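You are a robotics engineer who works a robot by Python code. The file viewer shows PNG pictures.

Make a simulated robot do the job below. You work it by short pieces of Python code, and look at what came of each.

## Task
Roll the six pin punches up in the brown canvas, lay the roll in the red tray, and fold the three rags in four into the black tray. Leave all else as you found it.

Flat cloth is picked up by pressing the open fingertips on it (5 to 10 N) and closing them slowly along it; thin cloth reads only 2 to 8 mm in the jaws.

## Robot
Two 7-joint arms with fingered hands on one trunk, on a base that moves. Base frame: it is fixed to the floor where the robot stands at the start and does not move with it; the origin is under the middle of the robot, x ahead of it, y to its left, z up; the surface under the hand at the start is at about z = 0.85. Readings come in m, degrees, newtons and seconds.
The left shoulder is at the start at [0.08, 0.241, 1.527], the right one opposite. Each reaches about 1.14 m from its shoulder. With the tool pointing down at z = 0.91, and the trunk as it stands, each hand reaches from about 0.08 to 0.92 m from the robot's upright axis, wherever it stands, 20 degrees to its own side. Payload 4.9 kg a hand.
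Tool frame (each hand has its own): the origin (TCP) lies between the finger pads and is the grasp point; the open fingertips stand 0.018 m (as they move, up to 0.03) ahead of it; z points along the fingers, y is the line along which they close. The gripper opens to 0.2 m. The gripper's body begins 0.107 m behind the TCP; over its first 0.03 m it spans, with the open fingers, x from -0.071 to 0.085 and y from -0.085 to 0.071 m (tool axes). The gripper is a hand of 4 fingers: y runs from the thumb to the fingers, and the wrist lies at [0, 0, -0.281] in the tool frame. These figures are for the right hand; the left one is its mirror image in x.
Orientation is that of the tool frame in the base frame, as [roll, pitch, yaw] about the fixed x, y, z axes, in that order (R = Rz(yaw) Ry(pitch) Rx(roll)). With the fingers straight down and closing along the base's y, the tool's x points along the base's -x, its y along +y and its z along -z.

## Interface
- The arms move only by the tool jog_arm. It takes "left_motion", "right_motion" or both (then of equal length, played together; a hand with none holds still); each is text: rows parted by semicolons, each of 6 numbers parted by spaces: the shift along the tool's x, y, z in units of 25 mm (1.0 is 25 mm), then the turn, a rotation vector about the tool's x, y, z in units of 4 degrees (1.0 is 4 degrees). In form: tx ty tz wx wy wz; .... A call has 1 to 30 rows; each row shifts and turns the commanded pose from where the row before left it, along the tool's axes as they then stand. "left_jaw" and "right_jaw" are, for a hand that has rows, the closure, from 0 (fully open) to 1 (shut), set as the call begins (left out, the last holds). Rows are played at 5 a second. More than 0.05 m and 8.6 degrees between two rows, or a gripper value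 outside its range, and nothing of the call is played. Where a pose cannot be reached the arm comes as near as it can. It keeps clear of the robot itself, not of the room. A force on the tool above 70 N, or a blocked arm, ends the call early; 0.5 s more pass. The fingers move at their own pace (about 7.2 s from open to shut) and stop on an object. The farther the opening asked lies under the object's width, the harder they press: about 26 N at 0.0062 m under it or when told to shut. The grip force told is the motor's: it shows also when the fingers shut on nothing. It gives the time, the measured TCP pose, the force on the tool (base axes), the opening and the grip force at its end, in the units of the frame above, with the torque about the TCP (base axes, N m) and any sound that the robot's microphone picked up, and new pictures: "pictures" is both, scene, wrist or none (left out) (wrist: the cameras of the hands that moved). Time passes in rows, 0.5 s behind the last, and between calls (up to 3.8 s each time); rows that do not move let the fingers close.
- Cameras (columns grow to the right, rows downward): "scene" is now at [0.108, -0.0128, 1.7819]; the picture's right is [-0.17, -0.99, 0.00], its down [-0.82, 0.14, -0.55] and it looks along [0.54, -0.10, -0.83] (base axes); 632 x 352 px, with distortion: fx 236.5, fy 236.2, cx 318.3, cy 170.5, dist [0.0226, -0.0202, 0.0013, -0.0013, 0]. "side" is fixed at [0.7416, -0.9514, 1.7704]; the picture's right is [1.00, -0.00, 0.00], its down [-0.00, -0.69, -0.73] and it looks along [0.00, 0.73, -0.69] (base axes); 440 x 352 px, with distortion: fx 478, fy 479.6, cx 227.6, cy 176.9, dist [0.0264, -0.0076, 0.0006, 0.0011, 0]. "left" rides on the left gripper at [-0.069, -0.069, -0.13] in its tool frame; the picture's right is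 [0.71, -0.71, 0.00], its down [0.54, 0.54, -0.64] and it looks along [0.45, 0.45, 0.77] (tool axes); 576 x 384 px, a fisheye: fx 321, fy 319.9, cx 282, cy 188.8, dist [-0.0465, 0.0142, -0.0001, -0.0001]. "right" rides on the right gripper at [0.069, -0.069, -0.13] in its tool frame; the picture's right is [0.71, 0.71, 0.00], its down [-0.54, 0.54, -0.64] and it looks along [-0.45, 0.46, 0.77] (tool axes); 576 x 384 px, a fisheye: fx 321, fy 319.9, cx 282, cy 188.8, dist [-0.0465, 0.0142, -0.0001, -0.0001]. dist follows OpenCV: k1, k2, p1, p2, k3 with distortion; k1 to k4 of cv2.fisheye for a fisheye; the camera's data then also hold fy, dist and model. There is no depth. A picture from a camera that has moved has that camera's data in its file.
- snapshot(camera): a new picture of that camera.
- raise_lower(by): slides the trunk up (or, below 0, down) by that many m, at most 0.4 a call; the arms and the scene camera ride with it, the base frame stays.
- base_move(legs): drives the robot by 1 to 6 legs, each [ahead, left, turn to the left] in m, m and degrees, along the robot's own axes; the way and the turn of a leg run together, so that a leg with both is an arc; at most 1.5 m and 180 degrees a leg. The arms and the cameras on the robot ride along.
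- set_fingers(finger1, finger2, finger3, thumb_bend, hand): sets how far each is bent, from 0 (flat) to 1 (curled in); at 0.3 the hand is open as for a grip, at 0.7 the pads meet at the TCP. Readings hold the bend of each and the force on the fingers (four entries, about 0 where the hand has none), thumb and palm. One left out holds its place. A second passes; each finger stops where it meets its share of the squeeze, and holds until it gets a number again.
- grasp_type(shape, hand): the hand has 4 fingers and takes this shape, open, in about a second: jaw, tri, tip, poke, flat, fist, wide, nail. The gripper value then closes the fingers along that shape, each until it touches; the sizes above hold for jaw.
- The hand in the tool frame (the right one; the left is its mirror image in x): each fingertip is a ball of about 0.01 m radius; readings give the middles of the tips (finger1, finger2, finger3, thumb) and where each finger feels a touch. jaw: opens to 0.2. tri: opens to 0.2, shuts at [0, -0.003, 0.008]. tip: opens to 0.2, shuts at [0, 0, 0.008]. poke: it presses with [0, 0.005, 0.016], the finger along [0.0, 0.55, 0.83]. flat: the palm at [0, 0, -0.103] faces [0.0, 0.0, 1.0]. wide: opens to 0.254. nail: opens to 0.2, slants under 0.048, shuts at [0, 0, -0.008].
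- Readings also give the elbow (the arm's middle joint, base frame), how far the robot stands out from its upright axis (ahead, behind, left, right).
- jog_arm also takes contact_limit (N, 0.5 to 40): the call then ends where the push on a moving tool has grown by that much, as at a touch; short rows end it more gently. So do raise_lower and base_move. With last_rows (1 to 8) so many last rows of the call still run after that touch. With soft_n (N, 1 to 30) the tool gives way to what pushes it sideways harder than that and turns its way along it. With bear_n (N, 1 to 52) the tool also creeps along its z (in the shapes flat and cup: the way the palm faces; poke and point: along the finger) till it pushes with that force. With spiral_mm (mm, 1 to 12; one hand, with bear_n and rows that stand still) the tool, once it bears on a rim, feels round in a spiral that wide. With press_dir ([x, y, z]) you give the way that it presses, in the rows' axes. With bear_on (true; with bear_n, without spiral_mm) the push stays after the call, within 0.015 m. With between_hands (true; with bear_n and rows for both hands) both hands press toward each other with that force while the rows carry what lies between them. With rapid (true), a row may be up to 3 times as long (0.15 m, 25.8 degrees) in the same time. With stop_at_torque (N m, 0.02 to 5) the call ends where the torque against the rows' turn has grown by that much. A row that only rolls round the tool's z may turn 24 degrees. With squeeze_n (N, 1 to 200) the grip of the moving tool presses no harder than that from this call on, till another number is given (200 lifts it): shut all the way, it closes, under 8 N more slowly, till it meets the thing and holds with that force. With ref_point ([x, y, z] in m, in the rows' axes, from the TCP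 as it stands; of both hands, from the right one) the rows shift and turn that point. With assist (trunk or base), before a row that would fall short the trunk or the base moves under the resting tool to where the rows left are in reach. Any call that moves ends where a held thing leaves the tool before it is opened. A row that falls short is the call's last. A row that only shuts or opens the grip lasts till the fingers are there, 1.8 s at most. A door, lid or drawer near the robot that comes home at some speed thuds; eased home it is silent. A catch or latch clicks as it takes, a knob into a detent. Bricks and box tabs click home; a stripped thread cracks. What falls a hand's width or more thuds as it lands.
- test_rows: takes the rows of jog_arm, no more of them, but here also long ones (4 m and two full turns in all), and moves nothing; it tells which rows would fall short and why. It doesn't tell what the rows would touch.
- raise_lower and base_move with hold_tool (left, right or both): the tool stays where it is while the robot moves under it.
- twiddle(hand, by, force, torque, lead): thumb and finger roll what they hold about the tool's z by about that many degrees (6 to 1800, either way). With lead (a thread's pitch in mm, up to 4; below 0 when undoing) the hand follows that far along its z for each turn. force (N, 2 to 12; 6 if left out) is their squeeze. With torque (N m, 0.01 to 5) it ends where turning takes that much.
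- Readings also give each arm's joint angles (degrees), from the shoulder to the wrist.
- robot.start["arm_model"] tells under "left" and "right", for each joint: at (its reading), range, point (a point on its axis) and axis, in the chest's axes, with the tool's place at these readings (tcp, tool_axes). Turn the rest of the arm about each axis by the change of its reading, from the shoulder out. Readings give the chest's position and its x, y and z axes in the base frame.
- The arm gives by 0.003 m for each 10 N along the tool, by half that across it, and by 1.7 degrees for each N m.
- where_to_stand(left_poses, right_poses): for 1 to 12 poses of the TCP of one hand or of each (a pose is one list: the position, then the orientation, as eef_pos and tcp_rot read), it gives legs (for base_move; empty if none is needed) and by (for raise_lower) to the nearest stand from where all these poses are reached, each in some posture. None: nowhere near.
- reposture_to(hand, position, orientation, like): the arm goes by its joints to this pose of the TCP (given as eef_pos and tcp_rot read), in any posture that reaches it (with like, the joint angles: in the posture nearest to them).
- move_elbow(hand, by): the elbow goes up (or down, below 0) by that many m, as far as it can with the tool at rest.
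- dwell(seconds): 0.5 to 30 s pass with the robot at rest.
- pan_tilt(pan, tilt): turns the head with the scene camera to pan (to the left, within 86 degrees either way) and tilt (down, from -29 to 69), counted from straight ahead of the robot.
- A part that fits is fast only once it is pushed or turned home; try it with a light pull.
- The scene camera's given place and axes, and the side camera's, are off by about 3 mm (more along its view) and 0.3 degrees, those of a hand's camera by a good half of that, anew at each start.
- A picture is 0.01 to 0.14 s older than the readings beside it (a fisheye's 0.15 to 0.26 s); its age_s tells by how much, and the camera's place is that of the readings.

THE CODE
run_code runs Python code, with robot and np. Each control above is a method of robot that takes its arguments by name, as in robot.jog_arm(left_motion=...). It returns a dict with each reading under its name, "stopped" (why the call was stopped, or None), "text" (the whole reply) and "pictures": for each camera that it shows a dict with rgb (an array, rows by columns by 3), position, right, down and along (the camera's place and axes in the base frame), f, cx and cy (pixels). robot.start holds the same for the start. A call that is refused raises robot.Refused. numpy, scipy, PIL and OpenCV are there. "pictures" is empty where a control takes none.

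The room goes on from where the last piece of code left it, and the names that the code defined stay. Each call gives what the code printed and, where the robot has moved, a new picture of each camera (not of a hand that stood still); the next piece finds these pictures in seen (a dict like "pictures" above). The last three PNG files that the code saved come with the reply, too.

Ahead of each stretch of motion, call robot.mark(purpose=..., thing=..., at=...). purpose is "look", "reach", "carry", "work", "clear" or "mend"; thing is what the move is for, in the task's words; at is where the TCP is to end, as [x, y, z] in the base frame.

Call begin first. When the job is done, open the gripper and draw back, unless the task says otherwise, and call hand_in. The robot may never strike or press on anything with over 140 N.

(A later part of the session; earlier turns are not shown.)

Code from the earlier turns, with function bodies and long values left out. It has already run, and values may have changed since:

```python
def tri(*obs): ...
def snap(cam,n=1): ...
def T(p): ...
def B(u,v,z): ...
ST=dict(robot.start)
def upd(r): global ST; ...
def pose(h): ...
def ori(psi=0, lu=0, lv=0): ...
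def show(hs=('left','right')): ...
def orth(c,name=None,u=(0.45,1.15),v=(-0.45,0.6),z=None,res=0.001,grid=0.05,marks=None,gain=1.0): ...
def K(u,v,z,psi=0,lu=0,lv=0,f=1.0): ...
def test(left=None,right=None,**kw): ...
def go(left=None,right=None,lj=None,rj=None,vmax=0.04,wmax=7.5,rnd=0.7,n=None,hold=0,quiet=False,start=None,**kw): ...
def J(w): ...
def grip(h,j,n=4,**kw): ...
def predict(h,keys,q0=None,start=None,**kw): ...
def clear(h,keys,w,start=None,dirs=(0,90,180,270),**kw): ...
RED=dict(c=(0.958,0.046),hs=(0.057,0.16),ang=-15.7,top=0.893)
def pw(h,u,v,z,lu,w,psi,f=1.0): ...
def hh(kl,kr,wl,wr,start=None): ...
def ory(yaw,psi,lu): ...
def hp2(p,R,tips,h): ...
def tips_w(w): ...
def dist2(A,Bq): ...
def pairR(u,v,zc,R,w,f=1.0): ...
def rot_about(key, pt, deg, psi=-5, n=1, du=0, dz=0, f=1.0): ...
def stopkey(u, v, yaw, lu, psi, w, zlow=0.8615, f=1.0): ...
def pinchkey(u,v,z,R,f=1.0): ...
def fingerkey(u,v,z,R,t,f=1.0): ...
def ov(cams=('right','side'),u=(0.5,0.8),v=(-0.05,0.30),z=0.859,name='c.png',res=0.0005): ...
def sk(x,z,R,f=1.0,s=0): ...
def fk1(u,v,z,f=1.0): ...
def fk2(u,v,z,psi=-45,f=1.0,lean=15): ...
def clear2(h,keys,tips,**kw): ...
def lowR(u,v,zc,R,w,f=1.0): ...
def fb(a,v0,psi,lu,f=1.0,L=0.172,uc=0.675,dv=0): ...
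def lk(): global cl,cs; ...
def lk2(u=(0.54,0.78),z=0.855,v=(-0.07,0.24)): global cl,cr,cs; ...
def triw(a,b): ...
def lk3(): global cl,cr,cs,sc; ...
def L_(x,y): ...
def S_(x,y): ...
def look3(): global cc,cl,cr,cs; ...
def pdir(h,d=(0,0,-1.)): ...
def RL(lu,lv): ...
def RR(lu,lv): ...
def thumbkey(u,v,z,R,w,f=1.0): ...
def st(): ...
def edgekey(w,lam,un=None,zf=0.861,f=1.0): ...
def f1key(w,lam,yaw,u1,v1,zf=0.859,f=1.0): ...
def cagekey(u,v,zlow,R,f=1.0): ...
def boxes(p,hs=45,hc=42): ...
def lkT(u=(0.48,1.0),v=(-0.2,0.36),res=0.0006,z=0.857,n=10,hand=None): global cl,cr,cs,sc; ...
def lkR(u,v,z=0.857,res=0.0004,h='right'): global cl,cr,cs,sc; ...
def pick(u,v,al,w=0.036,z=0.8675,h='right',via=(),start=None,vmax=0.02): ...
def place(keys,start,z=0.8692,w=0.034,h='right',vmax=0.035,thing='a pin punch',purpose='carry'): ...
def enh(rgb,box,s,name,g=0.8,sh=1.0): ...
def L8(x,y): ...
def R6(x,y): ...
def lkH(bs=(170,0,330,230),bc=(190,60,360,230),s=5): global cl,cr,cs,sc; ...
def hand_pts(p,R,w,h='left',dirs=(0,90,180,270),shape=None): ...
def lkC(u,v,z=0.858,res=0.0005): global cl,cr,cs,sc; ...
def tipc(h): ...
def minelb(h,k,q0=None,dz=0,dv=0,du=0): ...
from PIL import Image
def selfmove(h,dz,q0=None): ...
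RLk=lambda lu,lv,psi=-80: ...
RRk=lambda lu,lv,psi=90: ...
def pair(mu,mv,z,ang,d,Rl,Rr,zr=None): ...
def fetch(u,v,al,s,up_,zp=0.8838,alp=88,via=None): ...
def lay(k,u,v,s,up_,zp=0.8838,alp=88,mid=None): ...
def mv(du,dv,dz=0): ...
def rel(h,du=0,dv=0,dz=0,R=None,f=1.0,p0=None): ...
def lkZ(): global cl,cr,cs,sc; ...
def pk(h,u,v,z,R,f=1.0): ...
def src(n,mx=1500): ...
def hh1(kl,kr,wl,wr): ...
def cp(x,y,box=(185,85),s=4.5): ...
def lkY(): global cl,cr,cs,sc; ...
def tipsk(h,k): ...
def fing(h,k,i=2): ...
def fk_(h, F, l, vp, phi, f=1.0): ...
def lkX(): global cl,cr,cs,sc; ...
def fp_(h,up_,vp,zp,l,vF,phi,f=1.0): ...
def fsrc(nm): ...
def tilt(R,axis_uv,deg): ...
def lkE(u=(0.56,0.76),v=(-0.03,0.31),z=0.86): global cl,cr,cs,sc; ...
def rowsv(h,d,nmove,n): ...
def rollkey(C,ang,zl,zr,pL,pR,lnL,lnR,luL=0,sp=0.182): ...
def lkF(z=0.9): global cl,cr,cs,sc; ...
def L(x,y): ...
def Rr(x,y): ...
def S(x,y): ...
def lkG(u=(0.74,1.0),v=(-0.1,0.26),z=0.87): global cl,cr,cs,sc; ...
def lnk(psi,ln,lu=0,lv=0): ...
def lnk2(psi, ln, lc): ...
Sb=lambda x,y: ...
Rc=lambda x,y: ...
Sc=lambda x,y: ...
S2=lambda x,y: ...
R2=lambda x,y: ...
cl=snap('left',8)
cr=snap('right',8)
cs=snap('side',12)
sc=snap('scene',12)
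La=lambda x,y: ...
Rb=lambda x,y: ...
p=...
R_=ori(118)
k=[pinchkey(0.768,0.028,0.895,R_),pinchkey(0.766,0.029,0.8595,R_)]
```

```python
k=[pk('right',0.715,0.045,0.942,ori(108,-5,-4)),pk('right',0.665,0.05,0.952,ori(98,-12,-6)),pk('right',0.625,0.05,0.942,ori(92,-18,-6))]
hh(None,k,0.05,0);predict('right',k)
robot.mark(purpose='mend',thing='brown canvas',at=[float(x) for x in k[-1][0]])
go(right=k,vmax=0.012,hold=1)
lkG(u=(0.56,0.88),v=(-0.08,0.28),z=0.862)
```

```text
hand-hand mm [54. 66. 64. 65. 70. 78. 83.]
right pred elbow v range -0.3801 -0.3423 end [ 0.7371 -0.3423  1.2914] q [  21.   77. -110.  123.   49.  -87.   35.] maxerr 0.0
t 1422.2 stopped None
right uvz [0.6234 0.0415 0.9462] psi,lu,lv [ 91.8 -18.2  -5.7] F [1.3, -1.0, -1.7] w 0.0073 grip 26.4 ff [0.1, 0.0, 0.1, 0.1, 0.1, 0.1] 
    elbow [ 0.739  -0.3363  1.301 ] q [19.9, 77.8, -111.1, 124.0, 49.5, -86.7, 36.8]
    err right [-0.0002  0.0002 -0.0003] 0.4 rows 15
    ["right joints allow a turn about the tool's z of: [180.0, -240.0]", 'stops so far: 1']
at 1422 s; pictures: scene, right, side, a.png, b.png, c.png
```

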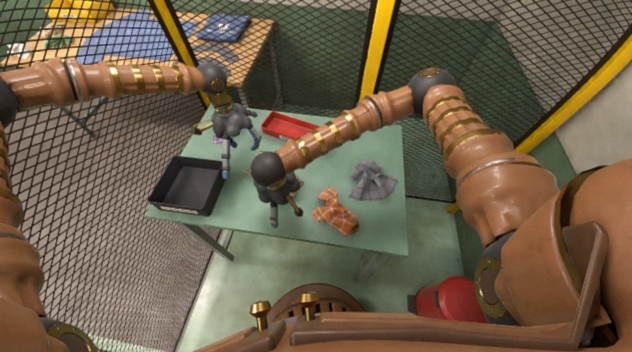

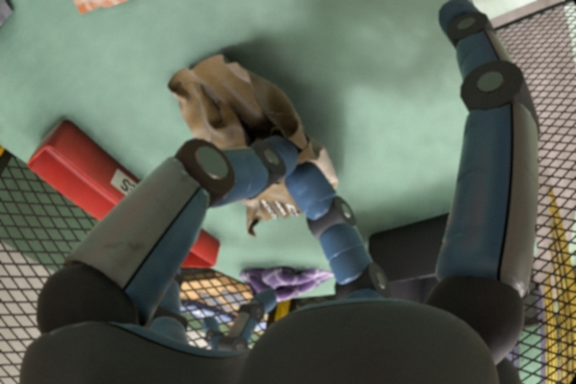

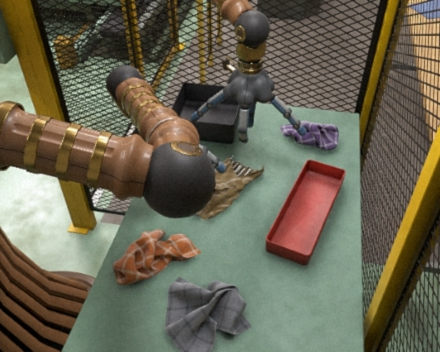

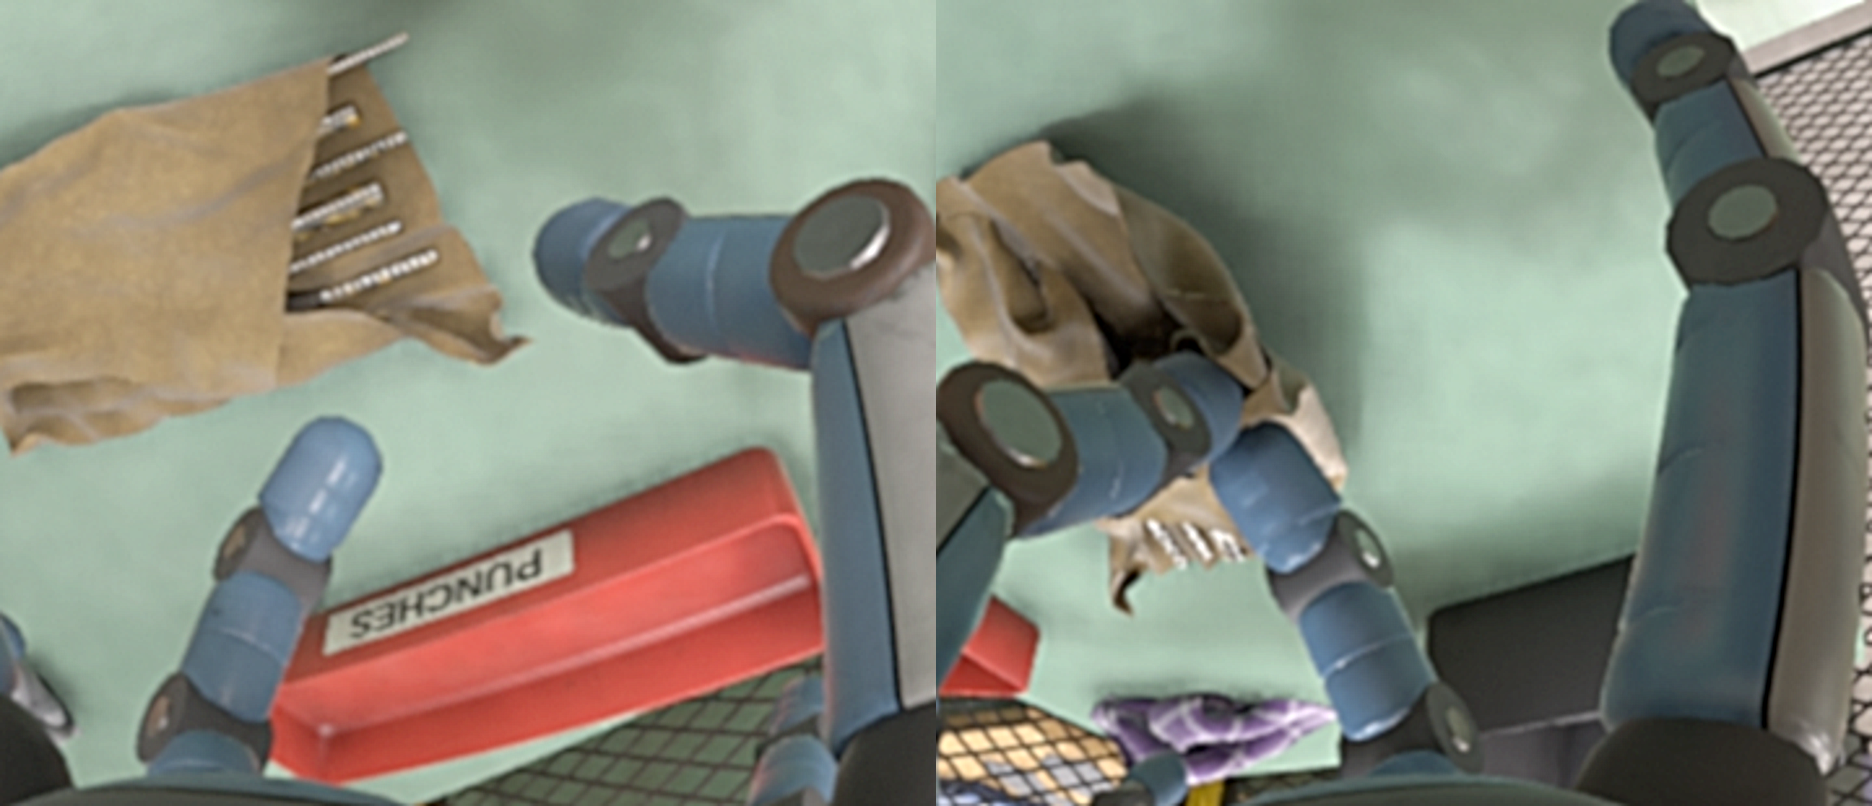

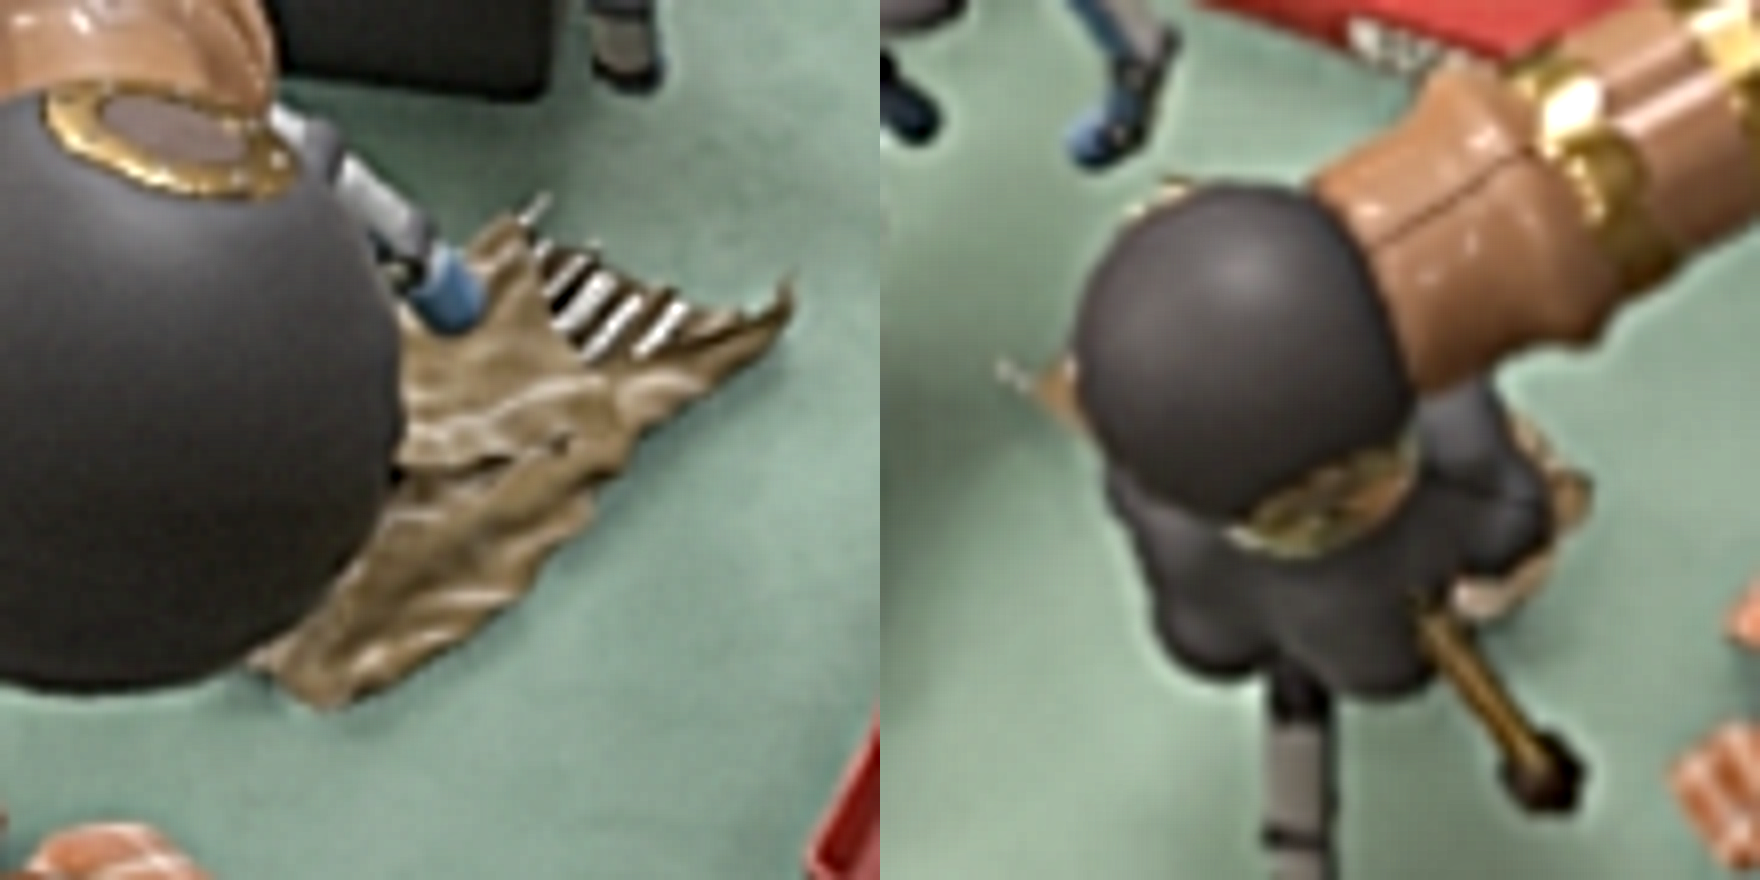

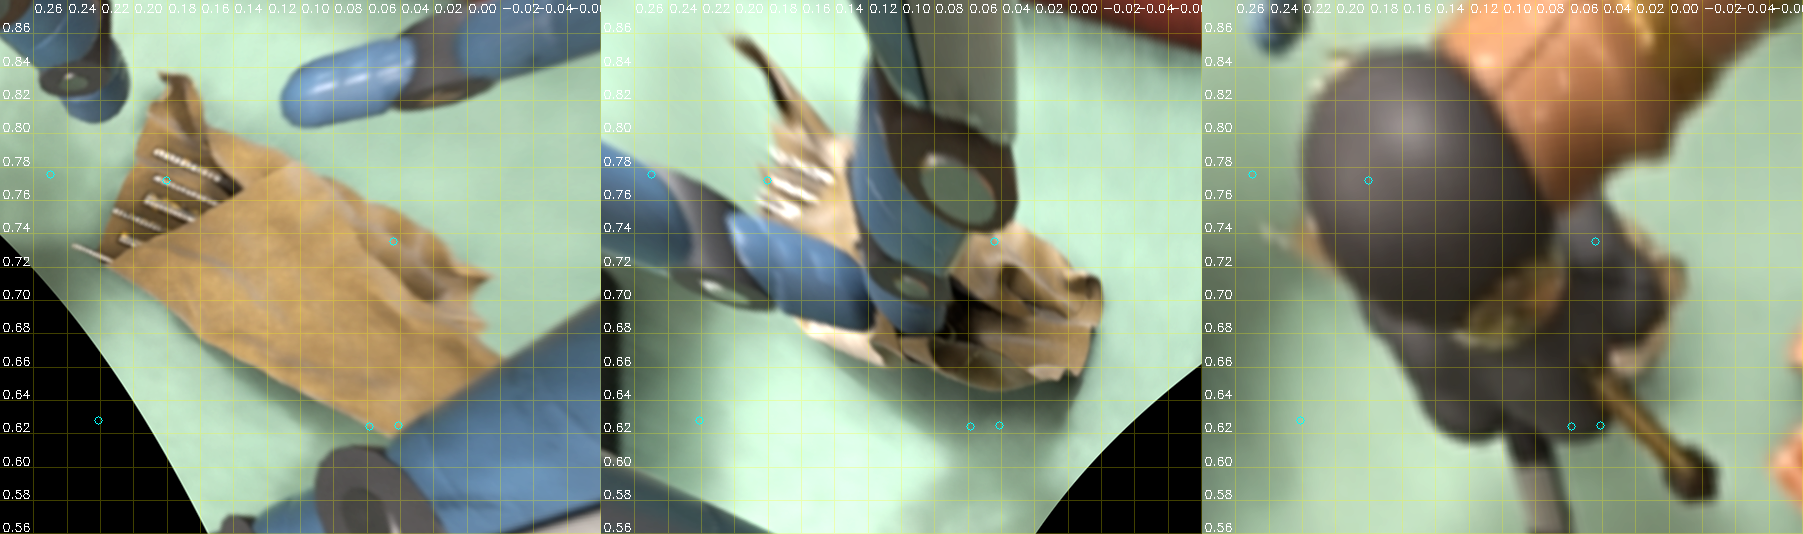

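```python
R_=ori(-105)
kl=[K(0.755,0.18,0.95,-99,0,2),pinchkey(0.735,0.139,0.905,R_),pinchkey(0.735,0.139,0.876,R_)]
kr=[pk('right',0.635,0.04,0.93,ori(78,-16,-12))]
hh(kl,kr,0.04,0);predict('left',kl);clear('left',kl,0.04)
Image.fromarray(np.hstack([orth(c_,None,u=(0.64,0.85),v=(0.02,0.27),z=0.867,res=0.0004,gain=1.3,grid=0.02,marks=[(0.7428,0.168,0.867),(0.727,0.11,0.867)]) for c_ in (cl,cs)])).save('c.png')
```

```text
hand-hand mm [80. 69. 54. 45. 47. 51.]
left pred elbow v range 0.3959 0.4302 end [0.4897 0.3959 1.3792] q [  28.   89. -121.   97.   84.  -59.  -52.] maxerr 0.0
left clearance mm black,red,table,lfence,bfence [ 66.8  26.8  14.5 256.5 204.2] at rows [1 5 5 0 0]
at 1422 s; pictures: c.png
```

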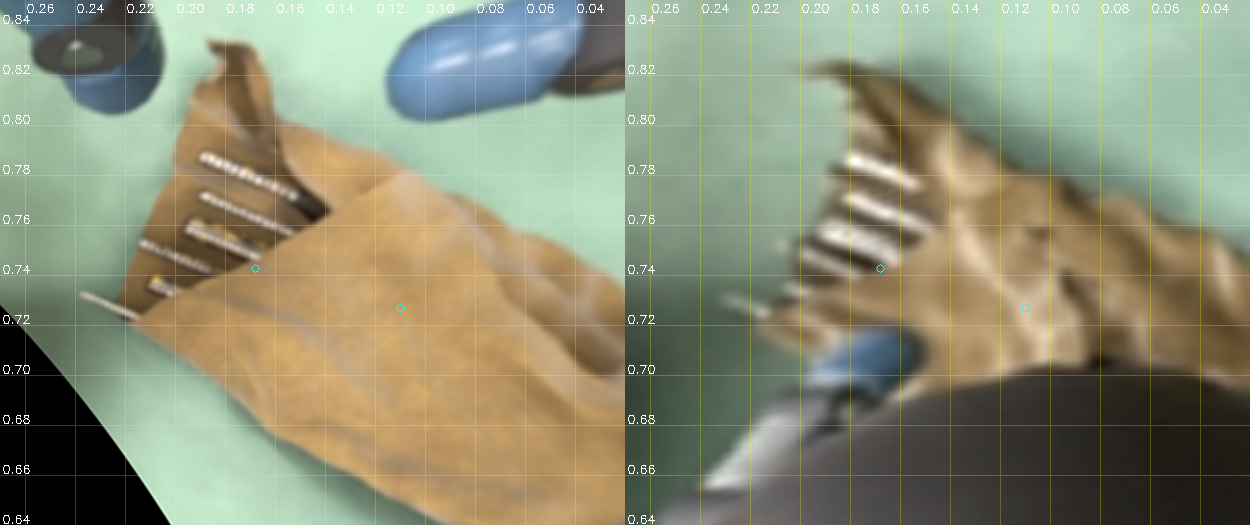

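```python
R_=ori(-106,1,3.5)
kl=[K(0.755,0.18,0.95,-99,0,2),pinchkey(0.728,0.131,0.905,R_),pinchkey(0.728,0.131,0.8735,R_)]
robot.mark(purpose='reach',thing='brown canvas',at=[float(x) for x in kl[-1][0]])
go(left=kl,right=kr,lj=J(0.04),vmax=0.013,hold=1)
grip('left',1.0,9,bear_n=5,press_dir=pdir('left'))
robot.mark(purpose='mend',thing='brown canvas',at=[float(x) for x in B(0.71,0.15,0.92)])
go(left=[pk('left',0.724,0.137,0.895,R_),pk('left',0.71,0.155,0.915,R_)],vmax=0.008,hold=1)
print(ST['left_fingertips'])
lkG(u=(0.56,0.88),v=(-0.08,0.28),z=0.862)
```

```text
t 1425.4 stopped None
left uvz [0.7288 0.1317 0.8841] psi,lu,lv [-105.9    0.8    3.1] F [-0.3, -0.6, 6.4] w 0.0409 grip 0.1 ff [0.0, 0.1, 0.0, 0.0, 3.7, 0.0] 
    elbow [0.4793 0.4052 1.374 ] q [30.0, 88.2, -120.1, 98.7, 85.6, -58.6, -54.3]
right uvz [0.6321 0.0311 0.933 ] psi,lu,lv [ 78.3 -16.  -12.2] F [0.0, 1.1, -2.8] w 0.0073 grip 26.2 ff [0.0, 0.0, 0.1, 0.0, 0.0, 0.0] 
    elbow [ 0.7279 -0.3983  1.265 ] q [28.3, 73.2, -111.9, 126.3, 42.9, -81.5, 45.4]
    err left [0.0007 0.0002 0.0026] 0.46 rows 14
    err right [ 0.0001  0.     -0.0002] 0.34 rows 14
    ["left joints allow a turn about the tool's z of: [110.0, -230.0]", "right joints allow a turn about the tool's z of: [190.0, -260.0]", 'stops so far: 1']
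t 1429.3 stopped None
left uvz [0.7283 0.1303 0.8859] psi,lu,lv [-105.9    1.     3.6] F [-1.4, -1.8, 4.9] w 0.0 grip 26.0 ff [0.1, 0.0, 0.0, 0.1, 0.0, 0.0] 
    elbow [0.4791 0.4062 1.374 ] q [30.2, 88.1, -119.8, 98.7, 86.0, -58.7, -54.7]
   tips [[-0.1152, 0.0006, 0.0061], [-0.001, 0.007, 0.011], [0.1154, 0.0008, 0.0057], [0.0, -0.0066, 0.0092]]
t 1431.8 stopped None
left uvz [0.7105 0.1569 0.9229] psi,lu,lv [-105.9    0.9    3.4] F [0.0, -1.6, -0.3] w 0.0 grip 2.8 ff [0.0, 0.1, 0.1, 0.0, 0.0, 0.1] 
    elbow [0.454  0.4321 1.404 ] q [34.8, 91.1, -118.6, 103.6, 86.8, -59.9, -55.3]
    err left [-0.0002  0.0012 -0.0022] 0.2 rows 10
    ["left joints allow a turn about the tool's z of: [110.0, -230.0]", 'stops so far: 1']
[[-0.1343, 0.0006, -0.0042], [0.0006, 0.0093, 0.009], [0.1346, 0.0001, -0.0041], [-0.0004, -0.0069, 0.0083]]
at 1432 s; pictures: scene, right, left, side, a.png, b.png, c.png
```

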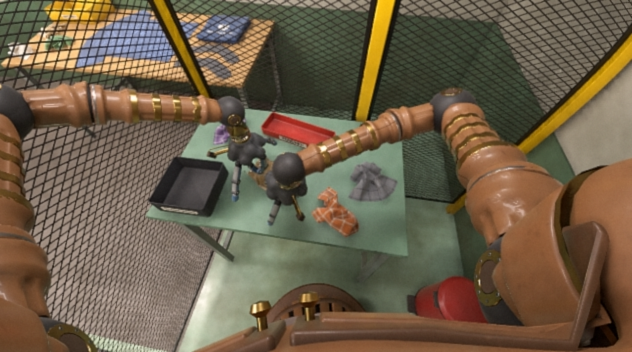

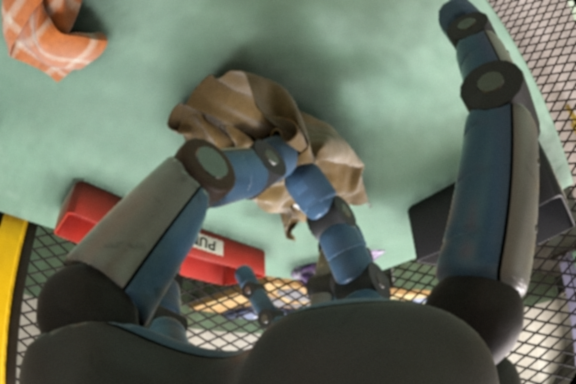

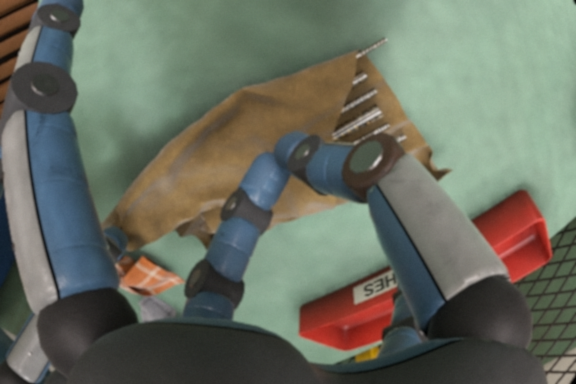

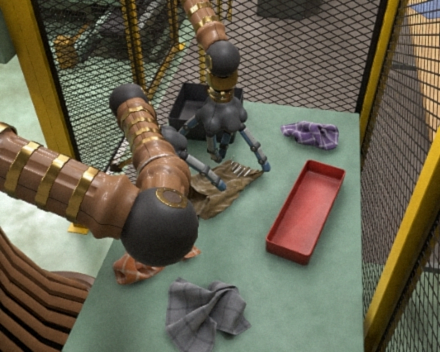

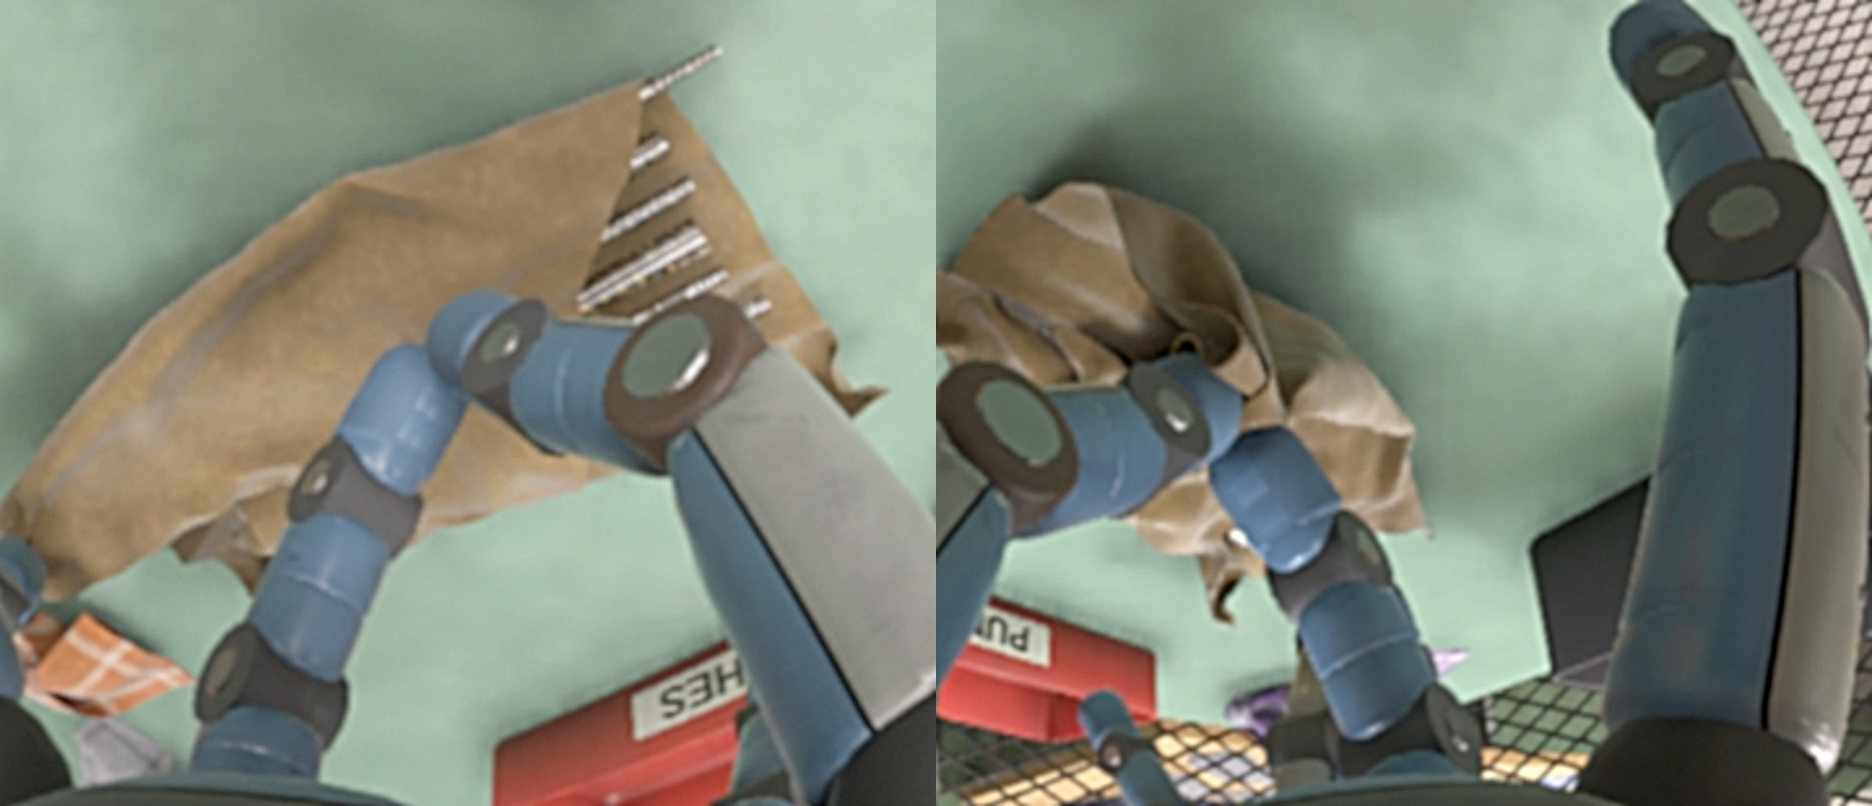

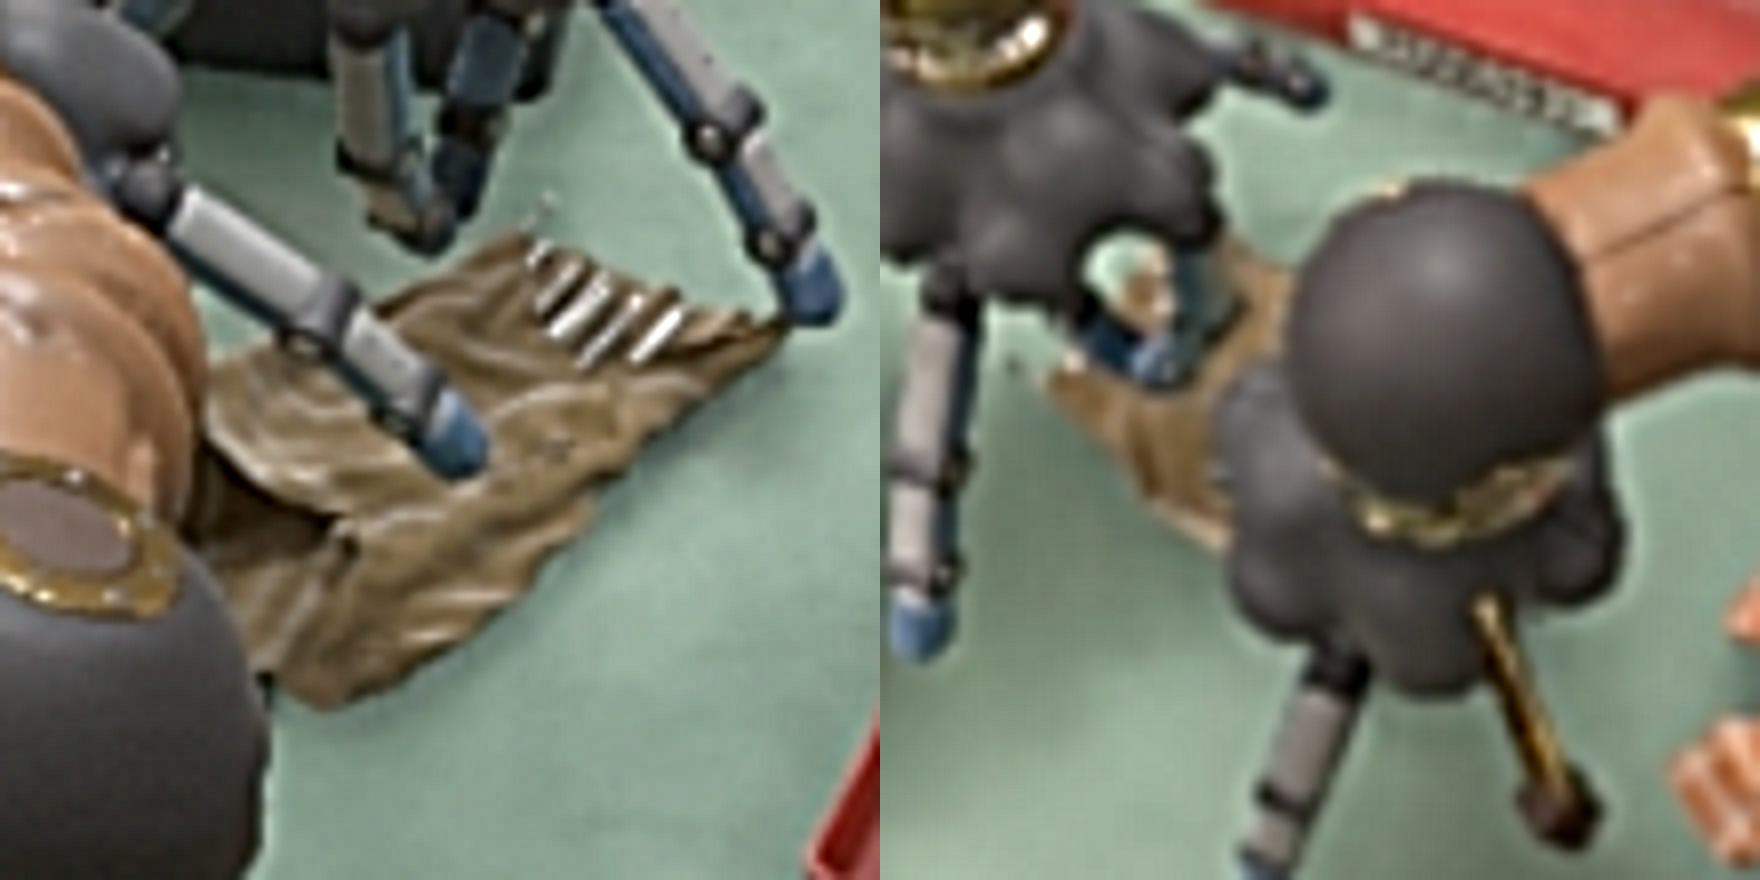

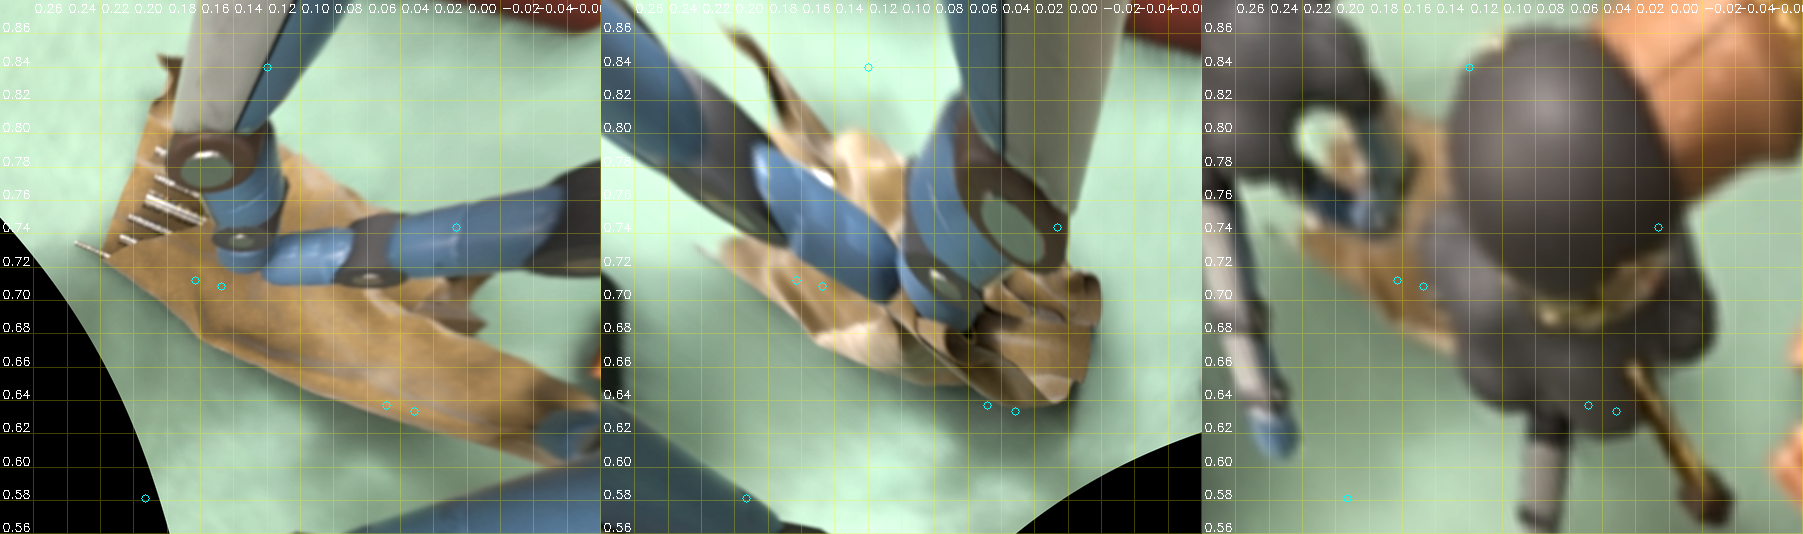

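```python
robot.mark(purpose='mend',thing='brown canvas',at=[float(x) for x in B(0.635,0.215,0.87)])
r=upd(robot.raise_lower(by=0.17,hold_tool='both'));show()
R_=ori(-104,0,0)
kl=[pinchkey(0.748,0.128,0.895,R_),pinchkey(0.746,0.128,0.8752,R_,0.4),pinchkey(0.700,0.160,0.8745,R_),pinchkey(0.678,0.177,0.8625,R_,0.6),pinchkey(0.635,0.212,0.8612,ori(-98))]
kr=[pk('right',0.632,0.04,0.93,ori(78,-14,-14)),pk('right',0.628,0.04,0.928,ori(78,-12,-14)),pk('right',0.605,0.045,0.912,ori(78,-8,-14)),pk('right',0.59,0.05,0.895,ori(78,-3,-12)),pk('right',0.575,0.05,0.872,ori(78,0,-10))]
hh(kl,kr,0.006,0);clear('left',kl,0.006);predict('left',kl);predict('right',kr);test(left=kl,right=kr)
```

```text
t 1434.7 stopped None
left uvz [0.71   0.1565 0.9217] psi,lu,lv [-105.9    1.     3.5] F [0.9, -1.2, -2.0] w 0.0 grip 3.4 ff [0.1, 0.0, 0.1, 0.1, 0.0, 0.1] 
    elbow [0.4681 0.394  1.459 ] q [29.8, 77.0, -127.0, 88.2, 78.6, -51.6, -58.3]
right uvz [0.6314 0.0311 0.9326] psi,lu,lv [ 78.3 -16.1 -12.2] F [0.6, -2.3, -1.8] w 0.0073 grip 26.0 ff [0.0, 0.0, 0.1, 0.0, 0.0, 0.1] 
    elbow [ 0.6885 -0.3882  1.353 ] q [27.2, 62.1, -124.5, 109.6, 28.6, -69.0, 45.0]
hand-hand mm [53. 52. 41. 46. 62. 54. 49. 49. 51.]
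left clearance mm black,red,table,lfence,bfence [  5.   19.2  -0.3 253.1 234.3] at rows [8 2 8 8 2]
left pred elbow v range 0.3443 0.426 end [0.4249 0.426  1.4366] q [  36.   75. -135.   92.   67.  -48.  -45.] maxerr 0.0
right pred elbow v range -0.3949 -0.368 end [ 0.6752 -0.368   1.3312] q [  25.   59. -123.  100.   46.  -59.   35.] maxerr 0.0
9 rows: every row is in reach
left fingertips at the last pose, as now bent (base frame): [[0.539, 0.138, 0.872], [0.661, 0.087, 0.862], [0.788, 0.054, 0.872], [0.666, 0.104, 0.863]]
right fingertips at the last pose, as now bent (base frame): [[0.465, -0.016, 0.875], [0.579, -0.045, 0.874], [0.68, -0.104, 0.866], [0.572, -0.061, 0.87]]
at 1435 s; pictures: scene, side
```

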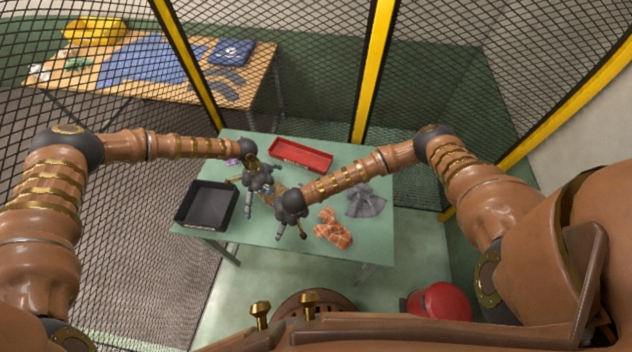

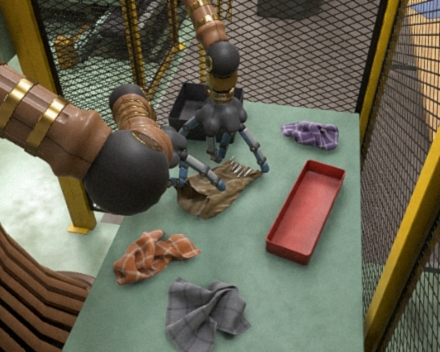

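```python
kr=[pk('right',0.632,0.04,0.93,ori(78,-15,-14)),pk('right',0.628,0.04,0.928,ori(78,-15,-14)),pk('right',0.605,0.045,0.912,ori(78,-14,-14)),pk('right',0.59,0.05,0.897,ori(78,-13,-12)),pk('right',0.577,0.052,0.878,ori(78,-12,-10))]
go(left=kl[:1],lj=J(0.006),vmax=0.012,hold=2,quiet=True)
go(left=kl[1:],right=kr[1:],vmax=0.007,hold=1)
lkG(u=(0.52,0.86),v=(-0.08,0.28),z=0.858)
```

```text
t 1444.7 stopped None
left uvz [0.6344 0.2129 0.8702] psi,lu,lv [-97.8  -0.1   0.1] F [-0.3, -2.0, 1.8] w 0.0059 grip 0.0 ff [0.1, 0.0, 0.1, 0.1, 0.0, 0.1] 
    elbow [0.3905 0.4348 1.408 ] q [41.5, 69.9, -129.5, 93.0, 62.4, -54.5, -48.0]
right uvz [0.575  0.0444 0.8822] psi,lu,lv [ 77.8 -12.1  -9.9] F [0.7, 0.5, 0.4] w 0.0073 grip 25.7 ff [0.0, 0.0, 0.0, 0.1, 0.1, 0.0] 
    elbow [ 0.6634 -0.3561  1.317 ] q [22.7, 56.0, -124.8, 103.7, 29.3, -68.6, 45.8]
    err left [-0.0006  0.0009  0.001 ] 0.24 rows 34
    err right [0.0007 0.0012 0.0005] 0.23 rows 34
    ["left joints allow a turn about the tool's z of: [130.0, -270.0]", "right joints allow a turn about the tool's z of: [180.0, -250.0]", 'stops so far: 1']
at 1445 s; pictures: scene, right, left, side, a.png, b.png, c.png
```

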